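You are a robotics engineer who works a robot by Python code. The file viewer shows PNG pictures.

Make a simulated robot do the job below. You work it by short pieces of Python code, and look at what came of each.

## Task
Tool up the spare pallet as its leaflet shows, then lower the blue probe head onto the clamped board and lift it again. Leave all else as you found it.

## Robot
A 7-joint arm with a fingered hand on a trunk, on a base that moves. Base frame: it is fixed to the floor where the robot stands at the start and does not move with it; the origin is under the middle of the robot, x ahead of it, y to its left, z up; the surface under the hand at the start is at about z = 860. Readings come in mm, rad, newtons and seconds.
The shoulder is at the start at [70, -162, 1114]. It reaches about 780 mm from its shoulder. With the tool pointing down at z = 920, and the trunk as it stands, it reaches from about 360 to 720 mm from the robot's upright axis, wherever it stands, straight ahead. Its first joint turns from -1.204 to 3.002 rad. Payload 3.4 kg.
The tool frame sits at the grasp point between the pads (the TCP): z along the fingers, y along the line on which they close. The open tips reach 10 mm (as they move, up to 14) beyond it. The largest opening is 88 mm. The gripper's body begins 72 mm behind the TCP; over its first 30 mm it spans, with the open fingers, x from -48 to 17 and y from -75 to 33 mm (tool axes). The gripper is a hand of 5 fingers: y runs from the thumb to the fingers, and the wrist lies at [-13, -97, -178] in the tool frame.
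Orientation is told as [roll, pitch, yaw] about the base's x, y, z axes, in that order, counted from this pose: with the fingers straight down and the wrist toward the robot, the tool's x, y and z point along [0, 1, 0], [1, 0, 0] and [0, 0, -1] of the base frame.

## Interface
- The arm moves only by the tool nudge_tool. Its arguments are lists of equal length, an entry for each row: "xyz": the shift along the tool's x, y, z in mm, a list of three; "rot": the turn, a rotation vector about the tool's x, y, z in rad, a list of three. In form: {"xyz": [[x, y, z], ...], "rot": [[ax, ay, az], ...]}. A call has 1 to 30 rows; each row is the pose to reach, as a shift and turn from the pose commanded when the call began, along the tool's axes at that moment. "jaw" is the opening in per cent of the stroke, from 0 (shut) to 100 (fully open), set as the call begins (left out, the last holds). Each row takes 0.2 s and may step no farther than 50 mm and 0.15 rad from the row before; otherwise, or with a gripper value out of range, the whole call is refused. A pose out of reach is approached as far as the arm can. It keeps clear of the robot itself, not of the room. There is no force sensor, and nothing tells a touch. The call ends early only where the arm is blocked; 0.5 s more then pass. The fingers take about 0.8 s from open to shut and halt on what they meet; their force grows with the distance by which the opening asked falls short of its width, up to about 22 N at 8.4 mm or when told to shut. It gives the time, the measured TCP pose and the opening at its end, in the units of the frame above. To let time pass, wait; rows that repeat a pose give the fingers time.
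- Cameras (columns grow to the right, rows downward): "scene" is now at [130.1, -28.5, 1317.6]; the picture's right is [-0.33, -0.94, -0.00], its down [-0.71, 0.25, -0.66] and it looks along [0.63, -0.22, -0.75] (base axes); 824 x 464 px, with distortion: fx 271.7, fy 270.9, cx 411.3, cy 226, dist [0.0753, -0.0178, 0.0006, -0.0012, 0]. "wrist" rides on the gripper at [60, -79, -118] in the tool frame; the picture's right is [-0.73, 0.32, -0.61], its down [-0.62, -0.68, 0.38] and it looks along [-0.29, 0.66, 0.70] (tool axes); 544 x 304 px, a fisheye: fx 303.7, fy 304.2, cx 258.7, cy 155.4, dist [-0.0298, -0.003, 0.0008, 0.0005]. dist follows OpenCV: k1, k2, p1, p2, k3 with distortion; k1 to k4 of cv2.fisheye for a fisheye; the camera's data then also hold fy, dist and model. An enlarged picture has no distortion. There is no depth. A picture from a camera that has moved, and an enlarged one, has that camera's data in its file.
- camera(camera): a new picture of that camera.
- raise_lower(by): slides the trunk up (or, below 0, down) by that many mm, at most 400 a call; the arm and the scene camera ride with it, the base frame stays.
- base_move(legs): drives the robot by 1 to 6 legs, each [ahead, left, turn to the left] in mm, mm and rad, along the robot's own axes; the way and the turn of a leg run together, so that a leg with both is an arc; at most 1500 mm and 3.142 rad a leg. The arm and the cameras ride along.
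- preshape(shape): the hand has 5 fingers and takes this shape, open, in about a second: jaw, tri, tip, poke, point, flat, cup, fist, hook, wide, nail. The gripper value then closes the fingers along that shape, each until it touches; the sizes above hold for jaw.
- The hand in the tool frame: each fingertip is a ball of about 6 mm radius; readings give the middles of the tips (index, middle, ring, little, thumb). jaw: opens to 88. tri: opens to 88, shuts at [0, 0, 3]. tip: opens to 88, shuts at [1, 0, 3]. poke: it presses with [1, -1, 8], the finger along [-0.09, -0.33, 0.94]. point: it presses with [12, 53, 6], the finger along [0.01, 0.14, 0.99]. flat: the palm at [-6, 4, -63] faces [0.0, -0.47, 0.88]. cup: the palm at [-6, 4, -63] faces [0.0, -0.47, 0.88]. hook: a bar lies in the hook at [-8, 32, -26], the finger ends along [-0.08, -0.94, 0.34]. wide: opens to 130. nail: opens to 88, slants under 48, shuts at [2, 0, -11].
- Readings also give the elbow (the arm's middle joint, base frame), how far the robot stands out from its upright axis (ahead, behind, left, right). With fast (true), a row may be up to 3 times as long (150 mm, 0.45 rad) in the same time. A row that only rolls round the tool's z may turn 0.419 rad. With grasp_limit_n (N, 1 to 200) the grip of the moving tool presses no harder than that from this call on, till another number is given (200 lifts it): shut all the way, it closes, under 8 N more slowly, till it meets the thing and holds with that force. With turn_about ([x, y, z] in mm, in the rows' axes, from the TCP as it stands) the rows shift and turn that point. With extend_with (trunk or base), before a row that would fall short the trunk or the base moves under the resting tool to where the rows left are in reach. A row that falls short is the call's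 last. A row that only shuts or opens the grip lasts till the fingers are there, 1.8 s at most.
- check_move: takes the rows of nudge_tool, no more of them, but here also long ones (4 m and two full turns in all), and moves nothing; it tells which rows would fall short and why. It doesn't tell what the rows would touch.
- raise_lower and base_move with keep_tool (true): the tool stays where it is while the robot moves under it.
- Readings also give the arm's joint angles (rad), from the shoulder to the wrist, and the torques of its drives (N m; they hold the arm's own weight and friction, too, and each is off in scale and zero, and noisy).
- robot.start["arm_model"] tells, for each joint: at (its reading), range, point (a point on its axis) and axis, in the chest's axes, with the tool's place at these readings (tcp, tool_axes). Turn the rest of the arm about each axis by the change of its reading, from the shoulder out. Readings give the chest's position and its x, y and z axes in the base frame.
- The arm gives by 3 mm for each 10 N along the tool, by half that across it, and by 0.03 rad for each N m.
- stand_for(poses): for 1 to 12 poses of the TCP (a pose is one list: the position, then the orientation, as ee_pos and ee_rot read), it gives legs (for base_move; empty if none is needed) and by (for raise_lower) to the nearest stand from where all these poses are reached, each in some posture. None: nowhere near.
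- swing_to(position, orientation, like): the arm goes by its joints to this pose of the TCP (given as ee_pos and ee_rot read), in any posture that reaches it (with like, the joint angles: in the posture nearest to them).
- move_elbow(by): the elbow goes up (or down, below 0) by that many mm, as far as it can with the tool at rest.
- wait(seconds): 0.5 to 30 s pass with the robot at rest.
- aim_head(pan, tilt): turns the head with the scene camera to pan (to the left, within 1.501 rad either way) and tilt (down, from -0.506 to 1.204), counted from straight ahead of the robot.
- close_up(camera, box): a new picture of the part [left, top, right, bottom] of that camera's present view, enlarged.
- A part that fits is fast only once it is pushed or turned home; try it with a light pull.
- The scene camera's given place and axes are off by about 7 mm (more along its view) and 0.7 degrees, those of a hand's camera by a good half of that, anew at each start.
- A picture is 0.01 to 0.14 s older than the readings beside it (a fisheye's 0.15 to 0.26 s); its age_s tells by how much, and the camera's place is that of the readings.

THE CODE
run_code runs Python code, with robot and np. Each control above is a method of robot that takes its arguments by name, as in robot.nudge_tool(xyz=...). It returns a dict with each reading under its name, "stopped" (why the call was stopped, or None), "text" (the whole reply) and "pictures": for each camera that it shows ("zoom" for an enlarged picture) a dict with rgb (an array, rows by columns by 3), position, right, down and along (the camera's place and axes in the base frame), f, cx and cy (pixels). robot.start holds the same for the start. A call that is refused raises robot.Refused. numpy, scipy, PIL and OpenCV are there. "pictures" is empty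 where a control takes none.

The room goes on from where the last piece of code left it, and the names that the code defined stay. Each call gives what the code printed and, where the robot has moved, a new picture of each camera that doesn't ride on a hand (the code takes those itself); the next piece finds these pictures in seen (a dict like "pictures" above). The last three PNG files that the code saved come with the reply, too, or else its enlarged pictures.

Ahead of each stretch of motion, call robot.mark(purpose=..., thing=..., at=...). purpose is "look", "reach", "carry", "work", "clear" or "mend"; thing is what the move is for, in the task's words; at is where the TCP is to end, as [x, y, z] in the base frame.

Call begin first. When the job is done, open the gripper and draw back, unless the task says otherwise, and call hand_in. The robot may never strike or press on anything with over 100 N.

Request:
begin()

```text
The code runs in /workdir/runs/start0.
t: 0.0
ee_pos: [437.2, 83.8, 1059.9]
ee_rot: [0.0, -0.001, -0.001]
width: 87.8
shape: jaw
fingertips: [[4.3, 48.6, 2.4], [-8.8, 49.7, 2.7], [-22.8, 49.9, 0.2], [-35.9, 48.8, -16.6], [-0.1, -49.7, 1.2]]
joint angles: [2.176, 0.171, -1.751, 1.915, 1.47, -1.41, 1.758]
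joint torques: [10.48, 1.38, 3.5, -1.96, -0.53, -0.22, -0.22]
elbow: [325.4, -187.7, 1285.7]
trunk travel left (down, up): [-600.0, 340.0]
robot x, y, heading: [1.4, 0.9, -0.003]
stands out: [500.0, 261.0, 261.0, 261.0]
chest position: [0.9, -0.6, 1114.3]
chest axes: [[1.0, 0.0, -0.0008], [0.0, 1.0, 0.0008], [0.0008, -0.0008, 1.0]]
head pan, tilt: [-0.335, 0.846]
at 0 s; pictures: scene
```

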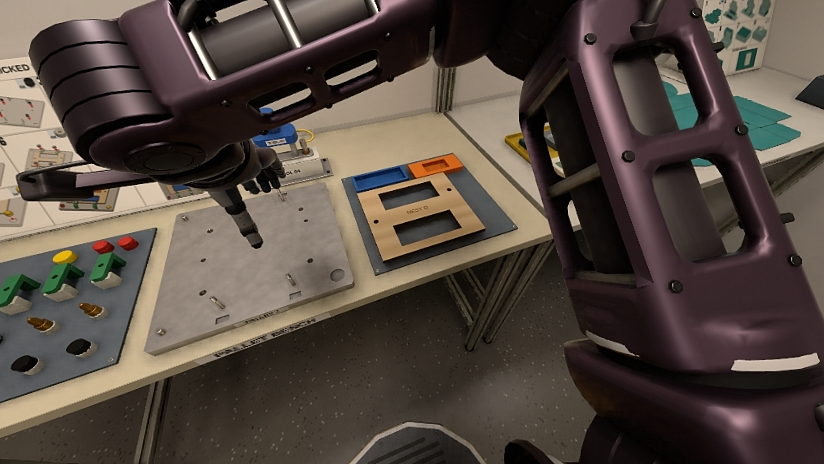

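```python
import json, os
from PIL import Image
print(robot.start.keys())
print(robot.start['arm_model'])
def save(p,name):
    Image.fromarray(p['rgb']).save(name)
r=robot.camera(camera='wrist')
print(r['text'])
pw=r['pictures']['wrist']
print({k:v for k,v in pw.items() if k!='rgb'})
Image.fromarray(pw['rgb']).resize((1088,608),Image.LANCZOS).save('w0.png')
r=robot.close_up(camera='scene',box=[0,40,200,240]); save(r['pictures']['zoom'],'z1.png')
print({k:v for k,v in r['pictures']['zoom'].items() if k!='rgb'}, r['pictures']['zoom']['rgb'].shape)
r=robot.close_up(camera='scene',box=[0,210,180,410]); save(r['pictures']['zoom'],'z2.png')
```

```text
dict_keys(['stopped', 'text', 't', 'ee_pos', 'ee_rot', 'width', 'shape', 'fingertips', 'joint angles', 'joint torques', 'elbow', 'trunk travel left (down, up)', 'robot x, y, heading', 'stands out', 'chest position', 'chest axes', 'head pan, tilt', 'pictures', 'arm_model'])
{'at': [2.17625, 0.17052, -1.74969, 1.91498, 1.46939, -1.41005, 1.75807], 'range': [[-1.15192, 2.96706], [-0.40143, 2.56563], [-2.56563, 2.56563], [0.03491, 2.51327], [-2.86234, 2.86234], [-1.41372, 1.41372], [-3.00197, 3.00197]], 'point': [[69.2, -94.3, 0.1], [69.2, -160.8, 0.2], [144.2, -176.5, 52.2], [326.2, -185.4, 172.2], [346.1, -99.6, 166.9], [337.5, 72.6, 124.6], [370.6, 72.5, 80.7]], 'axis': [[0.0, -1.0, 0.0008], [0.5698, -0.0006, -0.8218], [0.8099, -0.1692, 0.5617], [-0.5359, 0.176, 0.8257], [-0.0487, 0.9699, -0.2384], [0.7843, 0.185, 0.5922], [0.6027, -0.0007, -0.7979]], 'slides': [False, False, False, False, False, False, False], 'tcp': [434.6, 85.0, -53.2], 'tool_axes': [[0.0015, 1.0, 0.0002], [1.0, -0.0015, 0.0011], [0.0011, 0.0002, -1.0]]}
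taken
{'position': array([ 357.4,  142.5, 1178.8]), 'right': array([ 0.3205, -0.7274,  0.6068]), 'down': array([-0.6824, -0.6216, -0.3847]), 'along': array([ 0.6569, -0.2908, -0.6957]), 'f': 303.7, 'cx': 258.7, 'cy': 155.4, 'fy': 304.2, 'dist': array([-0.0298, -0.003 ,  0.0008,  0.0005]), 'model': 'fisheye', 'age_s': 0.19}
{'position': array([ 130.1,  -28.5, 1317.6]), 'right': array([-3.287e-01, -9.444e-01, -5.000e-04]), 'down': array([-0.7079,  0.2467, -0.6618]), 'along': array([ 0.6251, -0.2172, -0.7497]), 'f': 657.2, 'cx': 998.3, 'cy': 427.3, 'age_s': 0.04} (460, 824, 3)
at 0 s; pictures: w0.png, z1.png, z2.png
```

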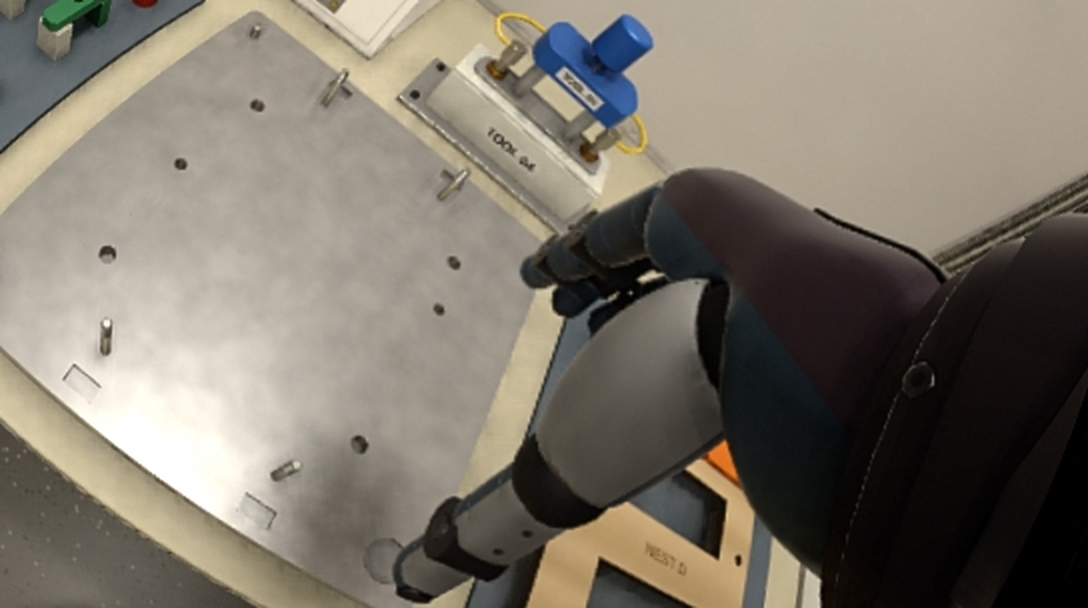

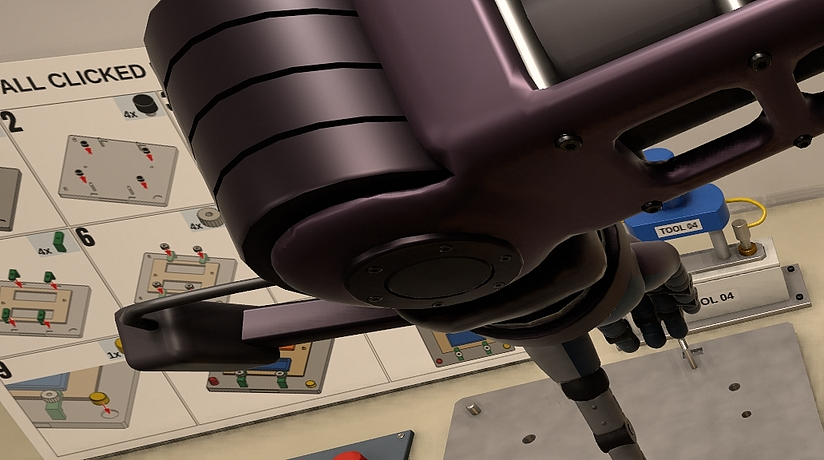

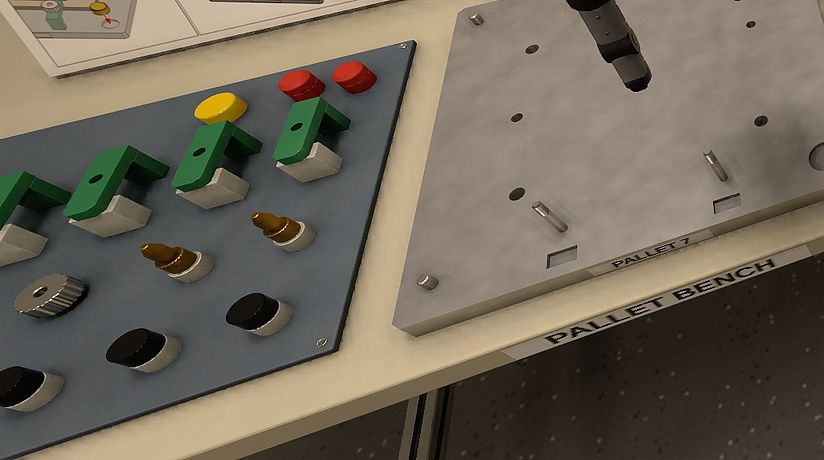

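```python
robot.mark(purpose='look',thing='leaflet',at=[437,84,1060])
r=robot.aim_head(pan=0.55,tilt=0.7)
print(r['text'])
```

```text
t: 1.6
ee_pos: [437.0, 83.3, 1059.6]
ee_rot: [0.0, 0.0, -0.001]
width: 87.8
shape: jaw
fingertips: [[4.3, 48.6, 2.4], [-8.8, 49.7, 2.7], [-22.8, 49.9, 0.2], [-35.9, 48.8, -16.6], [-0.1, -49.7, 1.2]]
joint angles: [2.176, 0.173, -1.751, 1.916, 1.47, -1.41, 1.759]
joint torques: [10.27, 1.22, 3.59, -2.07, -0.54, -0.23, -0.2]
elbow: [326.6, -187.7, 1284.6]
trunk travel left (down, up): [-600.0, 340.0]
robot x, y, heading: [1.4, 0.9, -0.003]
stands out: [500.0, 261.0, 261.0, 261.0]
chest position: [0.9, -0.6, 1114.3]
chest axes: [[1.0, 0.0, -0.0007], [0.0, 1.0, 0.0007], [0.0007, -0.0007, 1.0]]
head pan, tilt: [0.548, 0.698]
at 2 s; pictures: scene
```

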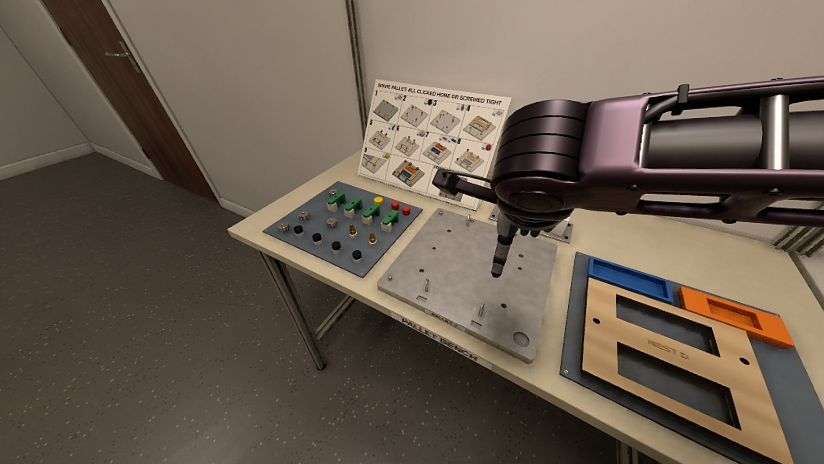

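```python
def zoom(cam,box,name):
    r=robot.close_up(camera=cam,box=box); p=r['pictures']['zoom']; save(p,name); return p
z=zoom('scene',[350,75,520,215],'z1.png')
z=zoom('scene',[362,85,442,135],'z2.png')
z=zoom('scene',[425,90,510,145],'z3.png')
```

```text
at 2 s; pictures: z1.png, z2.png, z3.png
```

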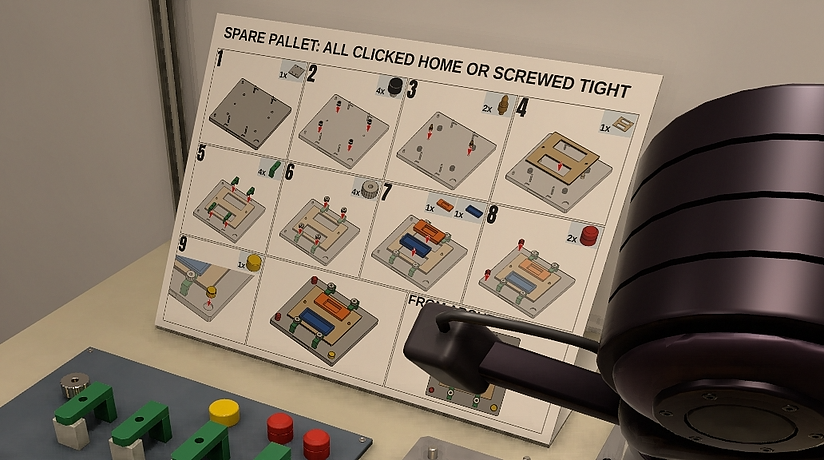

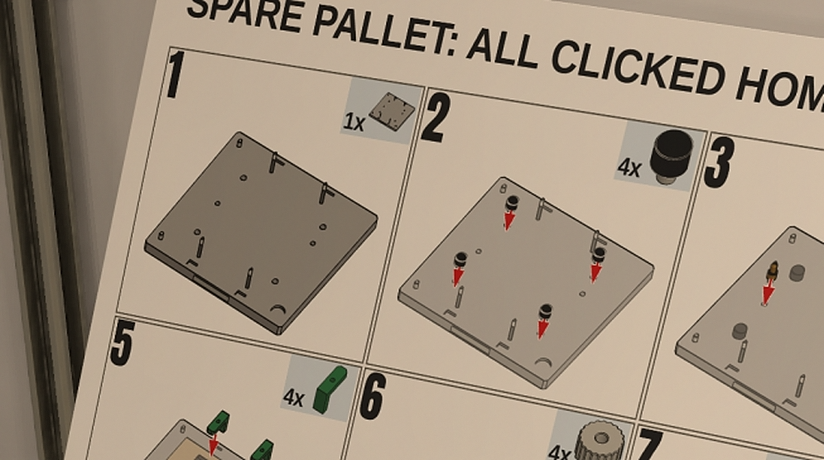

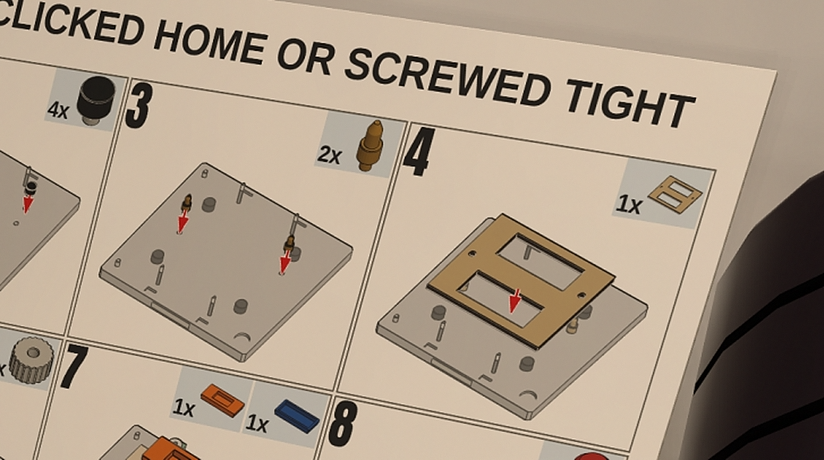

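```python
z=zoom('scene',[358,118,430,160],'z1.png')
z=zoom('scene',[418,128,495,177],'z2.png')
z=zoom('scene',[355,147,435,192],'z3.png')
```

```text
at 2 s; pictures: z1.png, z2.png, z3.png
```

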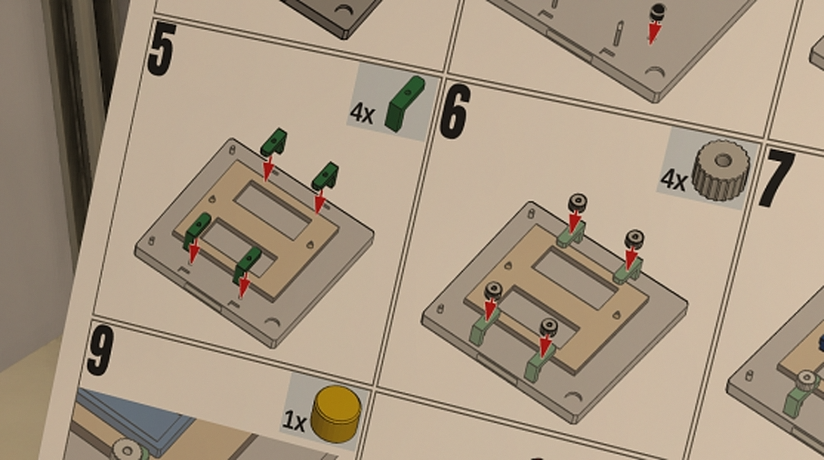

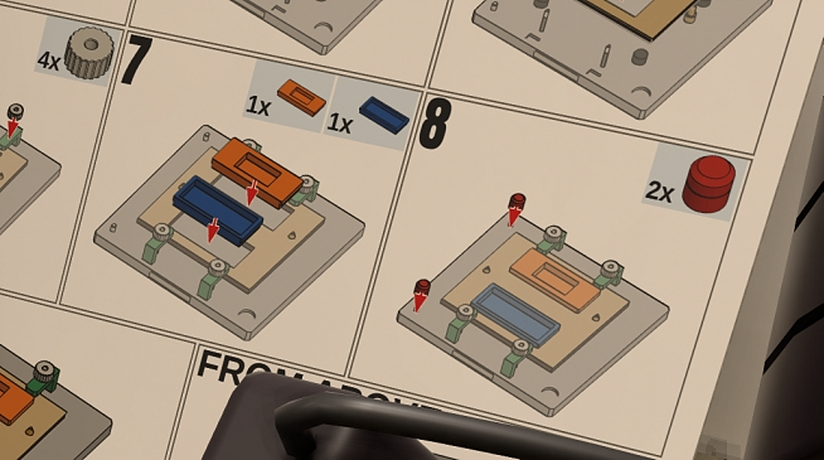

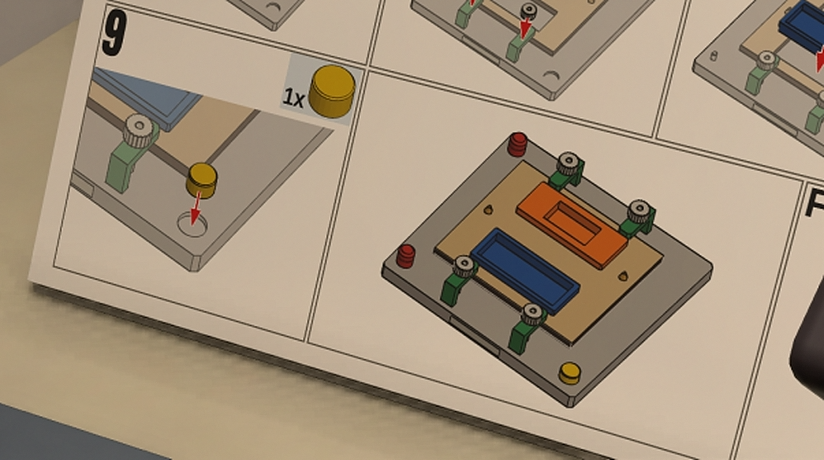

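```python
z=zoom('scene',[260,180,430,280],'z1.png')
z=zoom('scene',[370,200,580,370],'z2.png')
z=zoom('scene',[555,245,824,464],'z3.png')
```

```text
at 2 s; pictures: z1.png, z2.png, z3.png
```

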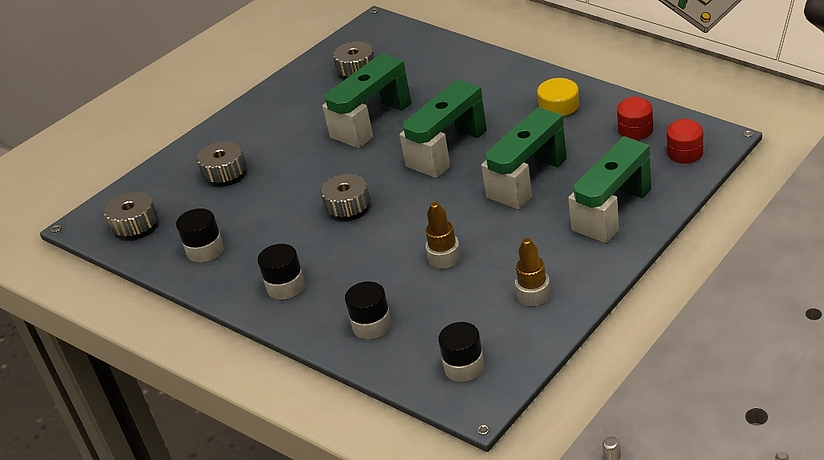

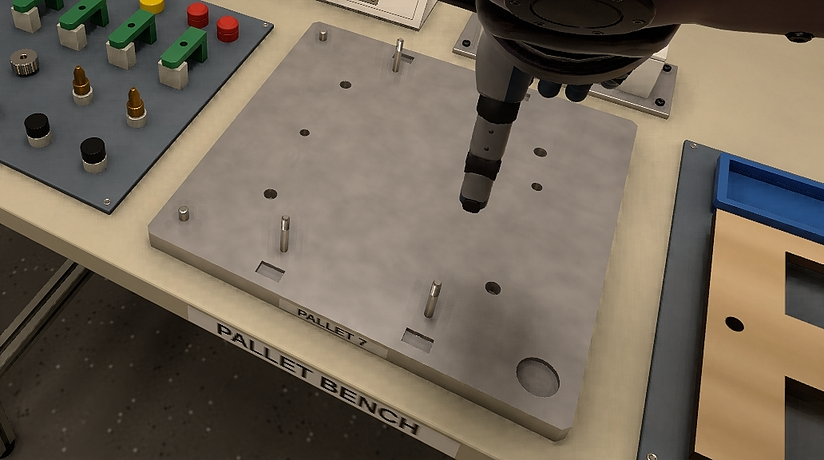

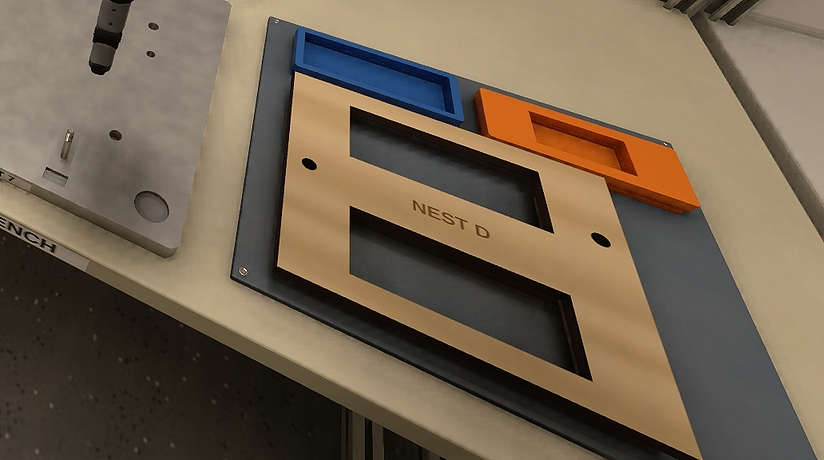

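```python
import cv2, pickle, time
from scipy.spatial.transform import Rotation as Rot
from scipy.optimize import least_squares
np.set_printoptions(precision=2,suppress=True,linewidth=160)
def camR(p):
    R=np.stack([p['right'],p['down'],p['along']],1).astype(float)
    u,s,vt=np.linalg.svd(R); return u@vt
def rays_cam(p,uv):
    uv=np.array(uv,float).reshape(-1,1,2)
    K=np.array([[p['f'],0,p['cx']],[0,p.get('fy',p['f']),p['cy']],[0,0,1.]])
    if 'dist' in p and p.get('model')=='fisheye':
        n=cv2.fisheye.undistortPoints(uv,K,np.array(p['dist'],float))
    elif 'dist' in p:
        n=cv2.undistortPointsIter(uv,K,np.array(p['dist'],float),None,None,(3,100,1e-10))
    else:
        n=cv2.undistortPoints(uv,K,None)
    n=n.reshape(-1,2); d=np.c_[n,np.ones(len(n))]
    return d/np.linalg.norm(d,axis=1,keepdims=True)
def onplane(p,uv,z):
    d=rays_cam(p,uv)@camR(p).T; o=np.array(p['position'],float)
    t=(z-o[2])/d[:,2]; return o+d*t[:,None]
ps=seen['scene']
print({k:v for k,v in ps.items() if k!='rgb'})
zt=zoom('scene',[260,180,430,280],'z1.png')
zp=zoom('scene',[370,200,580,370],'z2.png')
zb=zoom('scene',[555,245,824,464],'z3.png')
for n,z in (('t',zt),('p',zp),('b',zb)): print({k:v for k,v in z.items() if k!='rgb'})
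print('tray corners',onplane(zt,[[41,235],[489,446],[762,133],[375,6]],850))
print('rests',onplane(zt,[[197,219],[277,255],[365,294],[460,335]],875))
print('pallet',onplane(zp,[[345,84],[304,132],[270,194],[540,152],[537,187],[493,288],[538,377],[270,270],[417,339],[148,232],[562,436],[637,124],[312,21]],860))
print('board',onplane(zb,[[309,163],[601,239],[277,265],[294,72]],860))
ps0=robot.start['pictures']['scene']
print(onplane(ps0,[[376,221],[448,189],[382,261],[485,227]],860))
```

```text
{'position': array([ 128.9,   46.6, 1330.7]), 'right': array([ 0.52, -0.85, -0.  ]), 'down': array([-0.55, -0.33, -0.77]), 'along': array([ 0.65,  0.4 , -0.64]), 'f': 271.7, 'cx': 411.3, 'cy': 226.0, 'fy': 270.9, 'dist': array([ 0.08, -0.02,  0.  , -0.  ,  0.  ]), 'model': 'radial', 'age_s': 0.029}
{'position': array([ 128.9,   46.6, 1330.7]), 'right': array([ 0.52, -0.85, -0.  ]), 'down': array([-0.55, -0.33, -0.77]), 'along': array([ 0.65,  0.4 , -0.64]), 'f': 1248.8, 'cx': 708.9, 'cy': 211.6, 'age_s': 0.029}
{'position': array([ 128.9,   46.6, 1330.7]), 'right': array([ 0.52, -0.85, -0.  ]), 'down': array([-0.55, -0.33, -0.77]), 'along': array([ 0.65,  0.4 , -0.64]), 'f': 746.8, 'cx': 242.0, 'cy': 71.4, 'age_s': 0.029}
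{'position': array([ 128.9,   46.6, 1330.7]), 'right': array([ 0.52, -0.85, -0.  ]), 'down': array([-0.55, -0.33, -0.77]), 'along': array([ 0.65,  0.4 , -0.64]), 'f': 598.8, 'cx': -85.7, 'cy': -38.5, 'age_s': 0.029}
tray corners [[395.5  668.37 850.  ]
 [409.02 344.19 850.  ]
 [702.53 357.03 850.  ]
 [691.11 681.67 850.  ]]
rests [[436.19 572.8  875.  ]
 [437.97 511.61 875.  ]
 [440.13 449.13 875.  ]
 [442.9  386.86 875.  ]]
pallet [[642.4  244.66 860.  ]
 [563.96 247.79 860.  ]
 [485.57 237.96 860.  ]
 [648.66  61.37 860.  ]
 [606.99  53.12 860.  ]
 [492.72  55.09 860.  ]
 [441.24   9.38 860.  ]
 [421.67 201.43 860.  ]
 [425.6   87.45 860.  ]
 [402.55 300.11 860.  ]
 [410.32 -13.32 860.  ]
 [729.51  -4.37 860.  ]
 [717.07 318.77 860.  ]]
board [[ 552.78  -97.34  860.  ]
 [ 598.17 -299.35  860.  ]
 [ 443.83  -84.33  860.  ]
 [ 657.85  -75.39  860.  ]]
[[ 552.57  -90.09  860.  ]
 [ 600.02 -290.86  860.  ]
 [ 442.1   -74.45  860.  ]
 [ 454.82 -315.24  860.  ]]
at 2 s; pictures: z1.png, z2.png, z3.png
```

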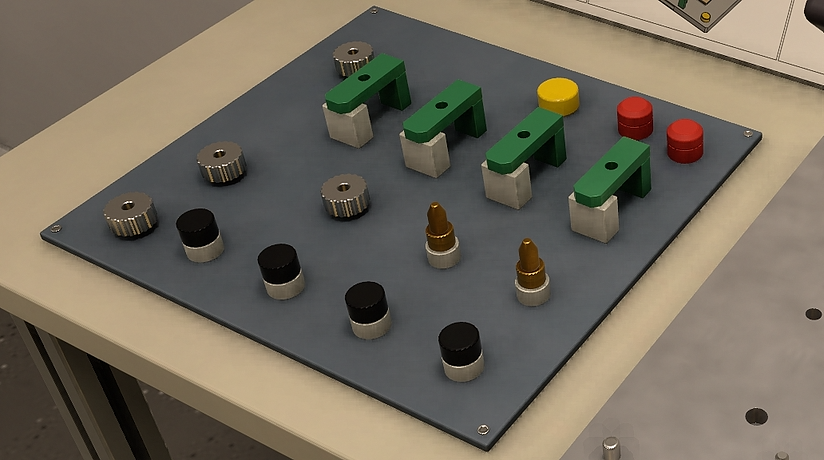

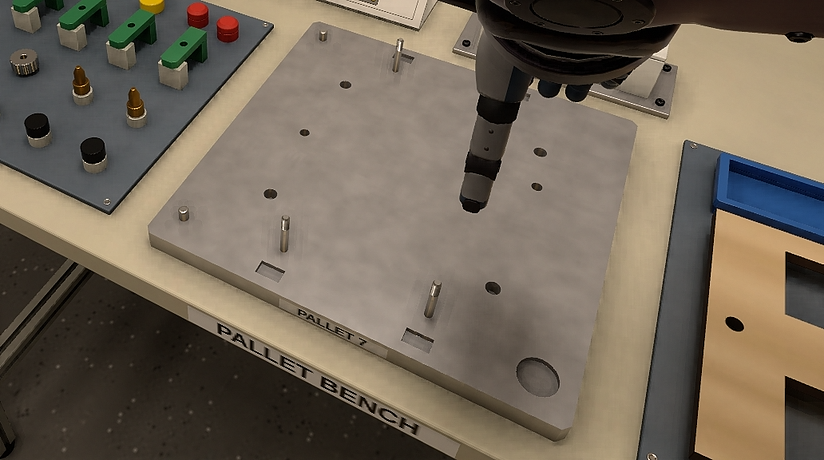

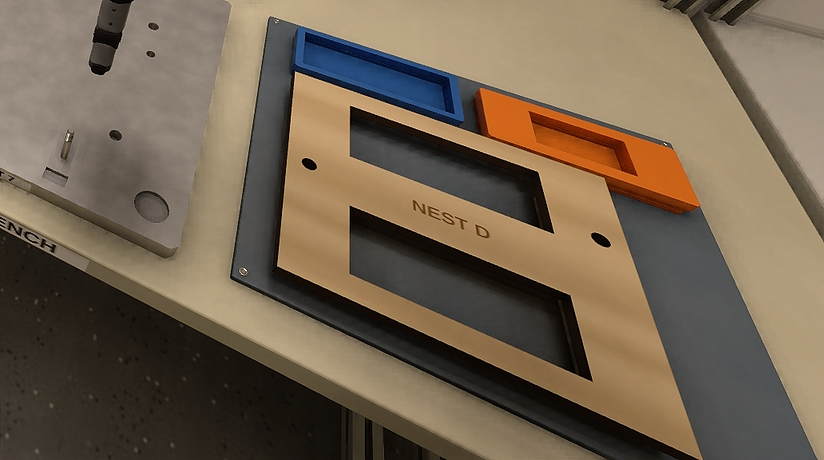

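```python
lib = r'''
import numpy as np, cv2, pickle, time, os
from PIL import Image, ImageDraw
from scipy.spatial.transform import Rotation as Rot
from scipy.optimize import least_squares, minimize
R0=np.array([[0,1,0],[1,0,0],[0,0,-1.]]).T
def rpy2R(rpy): return Rot.from_euler('xyz',rpy).as_matrix()@R0
def R2rpy(R): return Rot.from_matrix(R@R0.T).as_euler('xyz')
def rv2R(v): return cv2.Rodrigues(np.array(v,float))[0]
def R2rv(R): return Rot.from_matrix(R).as_rotvec()
'''
exec(lib)
AM=robot.start['arm_model']
q_at=np.array(AM['at']); qr=np.array(AM['range']); JP=np.array(AM['point']); JA=np.array(AM['axis']); JA/=np.linalg.norm(JA,axis=1,keepdims=True)
T0p=np.array(AM['tcp']); T0R=np.array(AM['tool_axes']).T
u,s,vt=np.linalg.svd(T0R); T0R=u@vt
def fk(q,full=False):
    R=np.eye(3); t=np.zeros(3); P=[];A=[]
    for i in range(7):
        P.append(R@JP[i]+t); A.append(R@JA[i])
        Ri=rv2R(JA[i]*(q[i]-q_at[i])); ti=JP[i]-Ri@JP[i]
        t=R@ti+t; R=R@Ri
    p=R@T0p+t; Rt=R@T0R
    if full: return p,Rt,np.array(P),np.array(A)
    return p,Rt
def ik(p,R,q0,it=60,marg=0.03,center=0.0):
    q=np.array(q0,float).copy(); lo=qr[:,0]+marg; hi=qr[:,1]-marg
    for k in range(it):
        pp,RR,P,A=fk(q,True)
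        e=np.r_[(p-pp)/300,cv2.Rodrigues(R@RR.T)[0].ravel()]
        J=np.r_[np.cross(A,pp-P).T/300,A.T]
        if np.linalg.norm(e)<2e-4 and (center==0 or k>8): break
        free=np.ones(7,bool)
        for _ in range(4):
            Jf=J*free
            Jp=Jf.T@np.linalg.inv(Jf@Jf.T+1e-4*np.eye(6))
            dq=Jp@e
            if center:
                m=(lo+hi)/2; h=(hi-lo)/2; g=-((q-m)/h)**5*free
                dq+=center*(np.eye(7)-Jp@Jf)@g*(k<it-8)
            bad=((q<=lo+1e-9)&(dq<0))|((q>=hi-1e-9)&(dq>0))
            if not (bad&free).any(): break
            free&=~bad
        n=np.abs(dq).max()
        if n>0.3: dq*=0.3/n
        q=np.clip(q+dq,lo,hi)
    pp,RR=fk(q)
    return q,np.linalg.norm(p-pp),np.linalg.norm(R2rv(R@RR.T))
def yawrange(pw,chest,y0=0.5,step=0.1):
    p=np.array(pw,float)-chest
    q,e,er=ik(p,rpy2R([0,0,y0]),q_at,center=0.3)
    if e>1 or er>0.01: return None
    out=[]
    for sgn in(-1,1):
        qq=q.copy(); y=y0
        while abs(y-y0)<4:
            q2,e,er=ik(p,rpy2R([0,0,y+sgn*step]),qq,it=20,center=0.2)
            if e>1 or er>0.01 or np.abs(q2-qq).max()>0.8: break
            qq=q2; y+=sgn*step
        out.append(round(y,2))
    return out
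t0=time.time()
pts={'restL':[440,575,870],'nutFL':[440,630,860],'nutBL':[630,640,860],'clampL':[600,580,885],'red':[680,390,860],'studFR':[455,88,900],'studFL':[452,200,900],'studBR':[685,95,900],'studBL':[680,208,900],'capB':[695,292,875],'tag':[441,10,870]}
for chest in ([60,400,1114],[100,400,1200],[100,450,1250],[100,450,1320]):
    print(chest,{k:yawrange(v,np.array(chest)) for k,v in pts.items()})
print(time.time()-t0)
```

```text
[60, 400, 1114] {'restL': [-0.2, 3.0], 'nutFL': [0.1, 2.7], 'nutBL': [0.3, 1.1], 'clampL': [-0.4, 1.8], 'red': [-1.1, 1.5], 'studFR': [-0.6, 2.1], 'studFL': [0.2, 2.9], 'studBR': [-1.6, 1.0], 'studBL': [-1.4, 1.4], 'capB': [-1.3, 1.4], 'tag': [-0.8, 1.8]}
[100, 400, 1200] {'restL': [0.1, 3.2], 'nutFL': [0.3, 2.8], 'nutBL': [0.2, 1.3], 'clampL': [-0.4, 2.1], 'red': [-1.3, 1.8], 'studFR': [-0.6, 2.8], 'studFL': [0.3, 4.5], 'studBR': [-1.8, 1.3], 'studBL': [-1.7, 1.7], 'capB': [-1.5, 1.7], 'tag': [-1.0, 2.5]}
[100, 450, 1250] {'restL': [-0.1, 3.5], 'nutFL': [0.1, 3.0], 'nutBL': [-0.2, 1.5], 'clampL': [-0.7, 2.1], 'red': [-1.5, 1.6], 'studFR': [-0.9, 3.4], 'studFL': [-0.4, 4.4], 'studBR': [-1.9, 0.9], 'studBL': [-1.8, 1.5], 'capB': [-1.6, 1.4], 'tag': [0.2, 2.7]}
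[100, 450, 1320] {'restL': [-0.3, 3.3], 'nutFL': [-0.2, 2.8], 'nutBL': [0.2, 1.0], 'clampL': [-0.7, 1.8], 'red': [-1.1, 1.3], 'studFR': [-1.8, 4.5], 'studFL': [-0.5, 4.5], 'studBR': [0.1, 0.6], 'studBL': [-1.7, 1.2], 'capB': [-1.4, 1.1], 'tag': [-2.5, 4.5]}
7.614850044250488
at 2 s; pictures: none, as the robot has not moved
```

```python
lib2 = r'''
CAL={'scene':np.zeros(6),'wrist':np.zeros(6)}   # translation (camera axes, mm), rotation vector
VIEWS={}
SIZE={'scene':(824,464),'wrist':(544,304)}
def n2pix(p,n):
    n=np.array(n,float).reshape(-1,2); x,y=n[:,0],n[:,1]
    if 'dist' in p and p.get('model')=='fisheye':
        k=p['dist']; r=np.hypot(x,y)+1e-12; th=np.arctan(r)
        td=th*(1+k[0]*th**2+k[1]*th**4+k[2]*th**6+k[3]*th**8); x,y=x*td/r,y*td/r
    elif 'dist' in p:
        k=p['dist']; r2=np.minimum(x*x+y*y,4.5); s=1+k[0]*r2+k[1]*r2**2+k[4]*r2**3
        x,y=x*s+2*k[2]*x*y+k[3]*(r2+2*x*x),y*s+k[2]*(r2+2*y*y)+2*k[3]*x*y
    return np.c_[p['f']*x+p['cx'],p.get('fy',p['f'])*y+p['cy']]
def vpose(v,cal=None,adj=None):
    c=CAL[v['cam']] if cal is None else cal
    a=v['adj'] if adj is None else adj
    return v['pos']+v['R']@c[:3]+a[:3], rv2R(a[3:])@v['R']@rv2R(c[3:])
def vproj(v,P,cal=None,adj=None):
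    o,R=vpose(v,cal,adj); c=(np.array(P,float).reshape(-1,3)-o)@R
    return c[:,:2]/np.maximum(c[:,2:],1e-3)
def vray(v,n):
    o,R=vpose(v); n=np.array(n,float).reshape(-1,2); d=np.c_[n,np.ones(len(n))]@R.T
    return o,d/np.linalg.norm(d,axis=1,keepdims=True)
def vplane(v,n,z):
    o,d=vray(v,n); return o+d*((z-o[2])/d[:,2])[:,None]
def newview(name,cam,pic=None):
    if pic is None: pic=robot.camera(camera=cam)['pictures'][cam]
    v=dict(name=name,cam=cam,pic=pic,pos=np.array(pic['position'],float),R=camR(pic),tiles=[],adj=np.zeros(6),
           st={k:x for k,x in ST.items() if k not in('pictures','text')})
    VIEWS[name]=v; return v
def addtile(v,cx,cy,mag=6):
    W,H=SIZE[v['cam']]; w,h=W/mag,H/mag
    l=min(max(cx-w/2,0),W-w); t=min(max(cy-h/2,0),H-h)
    z=robot.close_up(camera=v['cam'],box=[int(round(l)),int(round(t)),int(round(l+w)),int(round(t+h))])['pictures']['zoom']
    v['tiles'].append(z); return z
def covered(v,n,m=6):
    ok=np.zeros(len(n),bool)
    for t in v['tiles']:
        uv=n2pix(t,n); h,w=t['rgb'].shape[:2]
        ok|=(uv[:,0]>m)&(uv[:,0]<w-m)&(uv[:,1]>m)&(uv[:,1]<h-m)
    return ok
def tilebox(v,box,mag=6):
    W,H=SIZE[v['cam']]; w,h=W/mag*0.88,H/mag*0.88
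    l,t,r,b=max(box[0],0),max(box[1],0),min(box[2],W),min(box[3],H)
    nx=int(np.ceil((r-l)/w)); ny=int(np.ceil((b-t)/h))
    for i in range(nx):
        for j in range(ny):
            addtile(v,l+(i+.5)*(r-l)/nx,t+(j+.5)*(b-t)/ny,mag)
def ensure(v,Ps,rad=15,mag=6):
    W,H=SIZE[v['cam']]
    for P in np.array(Ps,float).reshape(-1,3):
        g=np.array([[0,0,0]]+[[a,b,c] for a in(-1,1) for b in(-1,1) for c in (-.5,.5)])*rad+P
        n=vproj(v,g); uv=n2pix(v['pic'],n)
        ins=(uv[:,0]>2)&(uv[:,0]<W-2)&(uv[:,1]>2)&(uv[:,1]<H-2)&(np.abs(n).max(1)<1.9)
        if not ins[0]: continue
        if (covered(v,n)|~ins).all(): continue
        u=uv[ins]; tilebox(v,[*u.min(0),*u.max(0)],mag)
def vsample(v,n):
    sh=n.shape[:-1]; n=n.reshape(-1,2)
    def rm(img,uv):
        N=len(uv); K=int(np.ceil(N/2000)); U=np.zeros((K*2000,2),np.float32); U[:N]=uv
        U=U.reshape(K,2000,2)
        return cv2.remap(img,U[...,0].copy(),U[...,1].copy(),cv2.INTER_CUBIC).reshape(-1,3)[:N]
    out=rm(v['pic']['rgb'],n2pix(v['pic'],n)); best=np.zeros(len(n))
    for t in v['tiles']:
        uv=n2pix(t,n); h,w=t['rgb'].shape[:2]
        m=np.minimum(np.minimum(uv[:,0],w-1-uv[:,0]),np.minimum(uv[:,1],h-1-uv[:,1]))
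        s=np.where(m>2,m+min(t['f'],1400),0); k=s>best
        if k.any(): out[k]=rm(t['rgb'],uv[k]); best[k]=s[k]
    return out.reshape(*sh,3)
def ortho(v,c,sx,sy,res=4,grid=0,gain=1.0):
    # picture up = +x, picture right = -y
    xs=c[0]+sx/2-np.arange(int(sx*res))/res; ys=c[1]+sy/2-np.arange(int(sy*res))/res
    X,Y=np.meshgrid(xs,ys,indexing='ij'); P=np.stack([X,Y,np.full_like(X,c[2])],-1)
    im=vsample(v,vproj(v,P).reshape(*X.shape,2))
    if gain!=1: im=(255*(im/255.)**(1/gain)).astype(np.uint8)
    im=np.ascontiguousarray(im)
    if grid:
        for x in np.arange(np.ceil(xs[-1]/grid)*grid,xs[0],grid):
            i=int(round((xs[0]-x)*res)); cv2.line(im,(0,i),(8,i),(0,255,255),1); cv2.putText(im,'%d'%x,(10,i+4),0,0.4,(0,255,255),1)
        for y in np.arange(np.ceil(ys[-1]/grid)*grid,ys[0],grid):
            j=int(round((ys[0]-y)*res)); cv2.line(im,(j,0),(j,8),(0,255,255),1); cv2.putText(im,'%d'%y,(j-12,20),0,0.4,(0,255,255),1)
    return im
class Virt:
    # a virtual upright camera at the view's place, looking at P, res px per mm there
    def __init__(s,v,P,w=60,h=60,res=8,gain=1.0,up=(0,0,1)):
        s.v=v; o,R=vpose(v); d=np.array(P,float)-o; D=np.linalg.norm(d); d/=D
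        r=np.cross(d,up); r/=np.linalg.norm(r); dn=np.cross(d,r)
        s.o=o; s.R=np.stack([r,dn,d],1); s.f=res*D; s.W=int(w*res); s.H=int(h*res); s.Rv=R
        U,V=np.meshgrid(np.arange(s.W),np.arange(s.H))
        im=vsample(v,s.n(np.stack([U,V],-1)).reshape(s.H,s.W,2))
        if gain!=1: im=(255*(im/255.)**(1/gain)).astype(np.uint8)
        s.raw=im; s.im=np.ascontiguousarray(im.copy())
    def n(s,uv):
        uv=np.array(uv,float).reshape(-1,2)
        c=np.c_[(uv[:,0]-s.W/2)/s.f,(uv[:,1]-s.H/2)/s.f,np.ones(len(uv))]@s.R.T@s.Rv
        return c[:,:2]/c[:,2:]
    def pix(s,P):
        c=(np.array(P,float).reshape(-1,3)-s.o)@s.R
        return c[:,:2]/c[:,2:]*s.f+[s.W/2,s.H/2]
    def plane(s,uv,z): return vplane(s.v,s.n(uv),z)
    def poly(s,P,col=(0,255,0),closed=True):
        cv2.polylines(s.im,[np.round(s.pix(P)*16).astype(np.int32)],closed,col,1,cv2.LINE_AA,4); return s
    def dots(s,P,col=(0,255,0)):
        for u in s.pix(P): cv2.circle(s.im,(int(round(u[0]*16)),int(round(u[1]*16))),16,col,-1,cv2.LINE_AA,4)
        return s
    def circ(s,C,r,col=(0,255,0),R=None,N=36):
        return s.dots(circle(C,r,R,N),col)
def circle(C,r,R=None,N=36):
    a=np.arange(N)*2*np.pi/N; P=np.c_[np.cos(a),np.sin(a),0*a]*r
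    return np.array(C,float)+(P if R is None else P@R.T)
def show(ims,name='a.png',cols=None):
    ims=[i.im if isinstance(i,Virt) or hasattr(i,'im') else i for i in ims]
    cols=cols or len(ims); h=max(i.shape[0] for i in ims); w=max(i.shape[1] for i in ims)
    rows=int(np.ceil(len(ims)/cols)); o=np.zeros((rows*(h+2),cols*(w+2),3),np.uint8)
    for k,i in enumerate(ims):
        r,c=divmod(k,cols); o[r*(h+2):r*(h+2)+i.shape[0],c*(w+2):c*(w+2)+i.shape[1]]=i
    Image.fromarray(o).save(name)
'''
exec(lib2)
ST=robot.start
v0=newview('s0','scene',robot.start['pictures']['scene'])
ST=dict(robot.start); ST.update(ee_pos=[437.0,83.3,1059.6],ee_rot=[0,0,-0.001])
t0=time.time()
v1=newview('s1','scene'); tilebox(v1,[255,180,824,464]); print(len(v1['tiles']),time.time()-t0)
w1=newview('w1','wrist'); tilebox(w1,[0,0,400,304]); print(len(w1['tiles']),time.time()-t0)
print([(t['f'],t['rgb'].shape) for t in w1['tiles'][:3]],[(t['f'],t['rgb'].shape) for t in v1['tiles'][:3]])
print(v1['pos'],[t['position'] for t in v1['tiles'][:3]],w1['pos'],[t['position'] for t in w1['tiles'][:3]])
show([ortho(v1,[565,150,860],380,380,2.6,50)],'a.png')
show([ortho(w1,[565,150,860],380,380,2.6,50)],'b.png')
show([Virt(w1,[790,110,900],200,160,5)],'c.png')
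```

```text
25 30.070966720581055
42 88.24806046485901
[(714.2, (544, 544, 3)), (812.3, (544, 544, 3)), (893.4, (544, 544, 3))] [(1624.0, (460, 824, 3)), (1627.3, (460, 824, 3)), (1615.5, (460, 824, 3))]
[ 128.9   46.6 1330.7] [array([ 128.9,   46.6, 1330.7]), array([ 128.9,   46.6, 1330.7]), array([ 128.9,   46.6, 1330.7])] [ 357.4  142.  1178.6] [array([ 357.4,  142. , 1178.6]), array([ 357.4,  142. , 1178.6]), array([ 357.4,  142. , 1178.6])]
at 2 s; pictures: a.png, b.png, c.png
```

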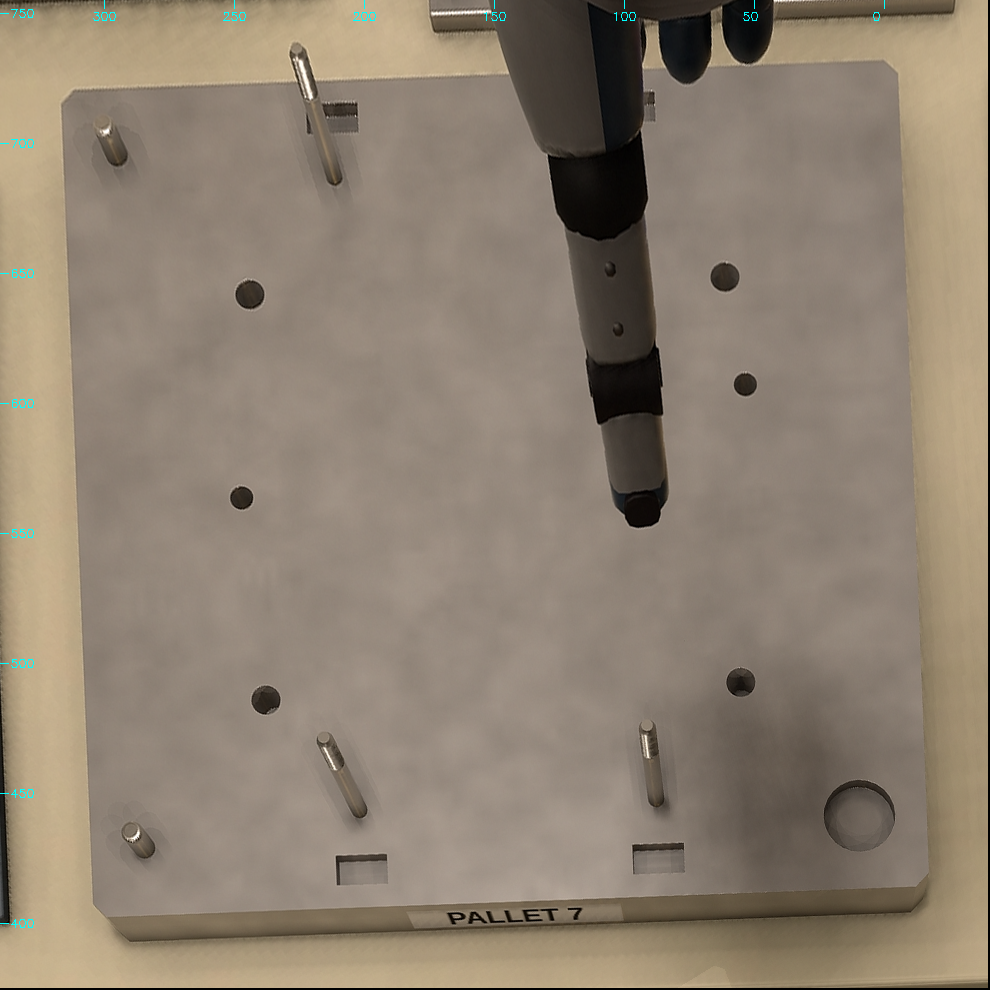

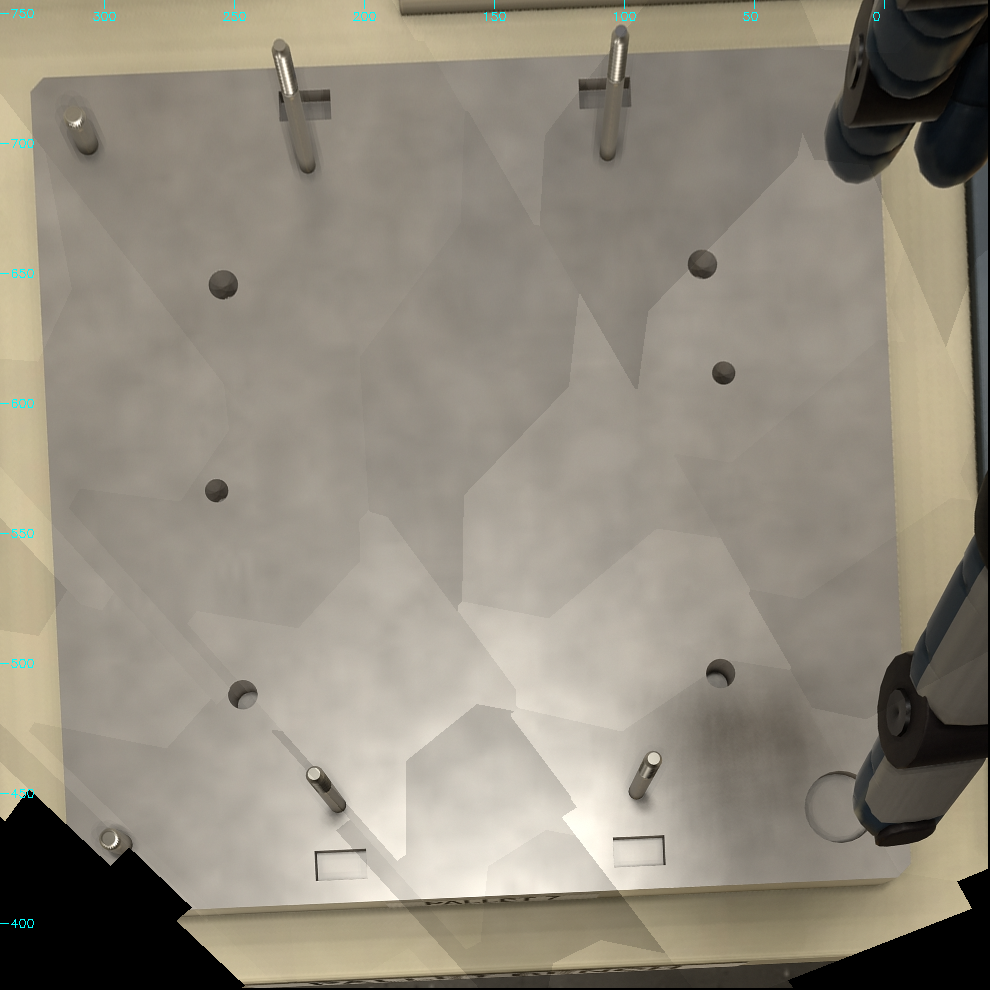

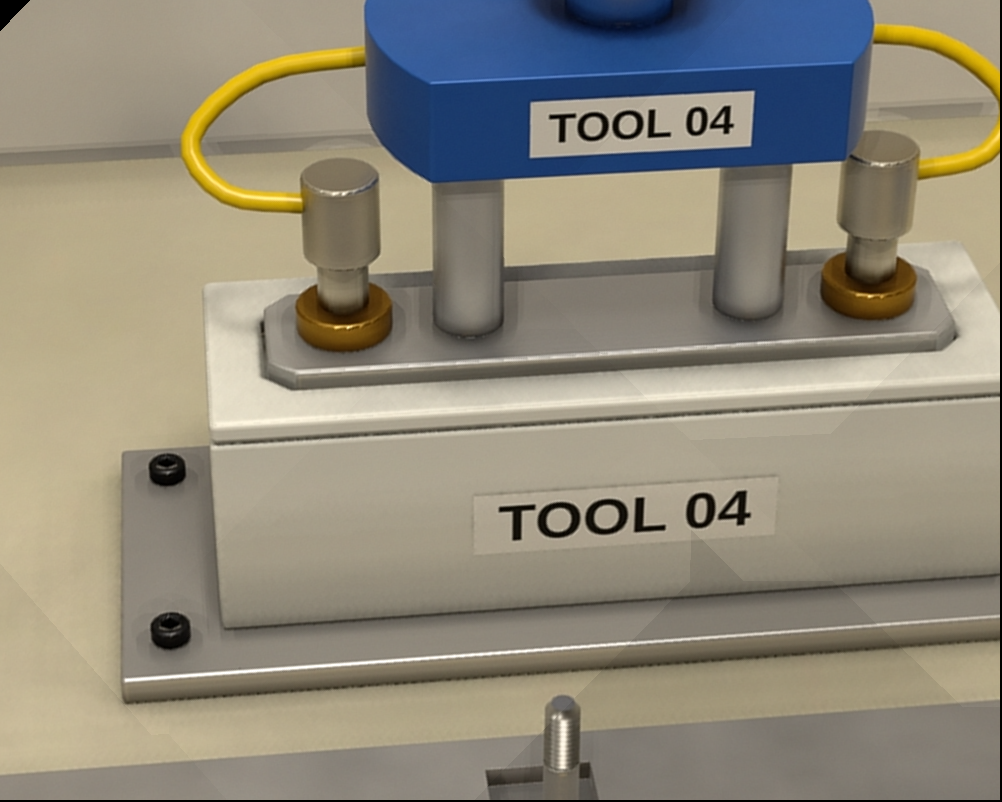

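```python
robot.mark(purpose='reach',thing='black rest buttons on the parts tray',at=[497,524,1060])
ST=robot.base_move(legs=[[60,440,0]]); print(ST['text'])
ST=robot.aim_head(pan=0.0,tilt=0.8); print(ST['text'])
```

```text
t: 4.1
ee_pos: [496.7, 520.9, 1060.1]
ee_rot: [-0.003, 0.001, -0.005]
width: 87.8
shape: jaw
fingertips: [[4.3, 48.6, 2.4], [-8.8, 49.7, 2.7], [-22.8, 49.9, 0.2], [-35.9, 48.8, -16.6], [-0.1, -49.7, 1.2]]
joint angles: [2.176, 0.171, -1.749, 1.915, 1.47, -1.41, 1.758]
joint torques: [10.31, 1.62, 3.47, -1.85, -0.55, -0.26, -0.2]
elbow: [385.7, 248.5, 1281.2]
trunk travel left (down, up): [-600.0, 340.0]
robot x, y, heading: [57.3, 437.7, 0.0]
stands out: [500.0, 261.0, 261.0, 261.0]
chest position: [60.2, 438.5, 1114.3]
chest axes: [[1.0, -0.003, -0.0008], [0.003, 1.0, -0.002], [0.0008, 0.002, 1.0]]
head pan, tilt: [0.548, 0.698]
t: 5.5
ee_pos: [497.2, 518.5, 1059.4]
ee_rot: [0.001, 0.001, -0.004]
width: 87.8
shape: jaw
fingertips: [[4.3, 48.6, 2.4], [-8.8, 49.7, 2.7], [-22.8, 49.9, 0.2], [-35.9, 48.8, -16.6], [-0.1, -49.7, 1.2]]
joint angles: [2.176, 0.171, -1.749, 1.916, 1.47, -1.41, 1.758]
joint torques: [10.37, 1.12, 3.61, -1.9, -0.54, -0.24, -0.22]
elbow: [385.7, 248.5, 1281.2]
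trunk travel left (down, up): [-600.0, 340.0]
robot x, y, heading: [57.3, 438.2, 0.0]
stands out: [500.0, 261.0, 261.0, 261.0]
chest position: [61.4, 435.9, 1113.6]
chest axes: [[1.0, -0.0029, -0.0008], [0.0029, 1.0, 0.0007], [0.0008, -0.0007, 1.0]]
head pan, tilt: [0.002, 0.801]
at 5 s; pictures: scene
```

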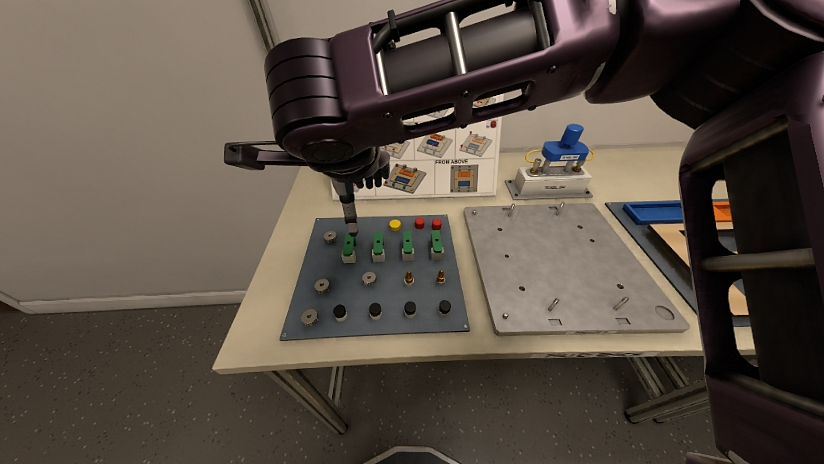

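```python
v2=newview('s2','scene'); tilebox(v2,[275,195,700,345]); tilebox(v2,[500,120,600,200]); print(len(v2['tiles']))
z=zoom('scene',[425,152,505,200],'z1.png')
w2=newview('w2','wrist'); tilebox(w2,[0,0,400,304],mag=5)
show([ortho(v2,[555,510,850],340,360,2.8,50)],'a.png')
show([ortho(w2,[555,510,850],340,360,2.8,50)],'b.png')
```

```text
14
at 5 s; pictures: z1.png, a.png, b.png
```

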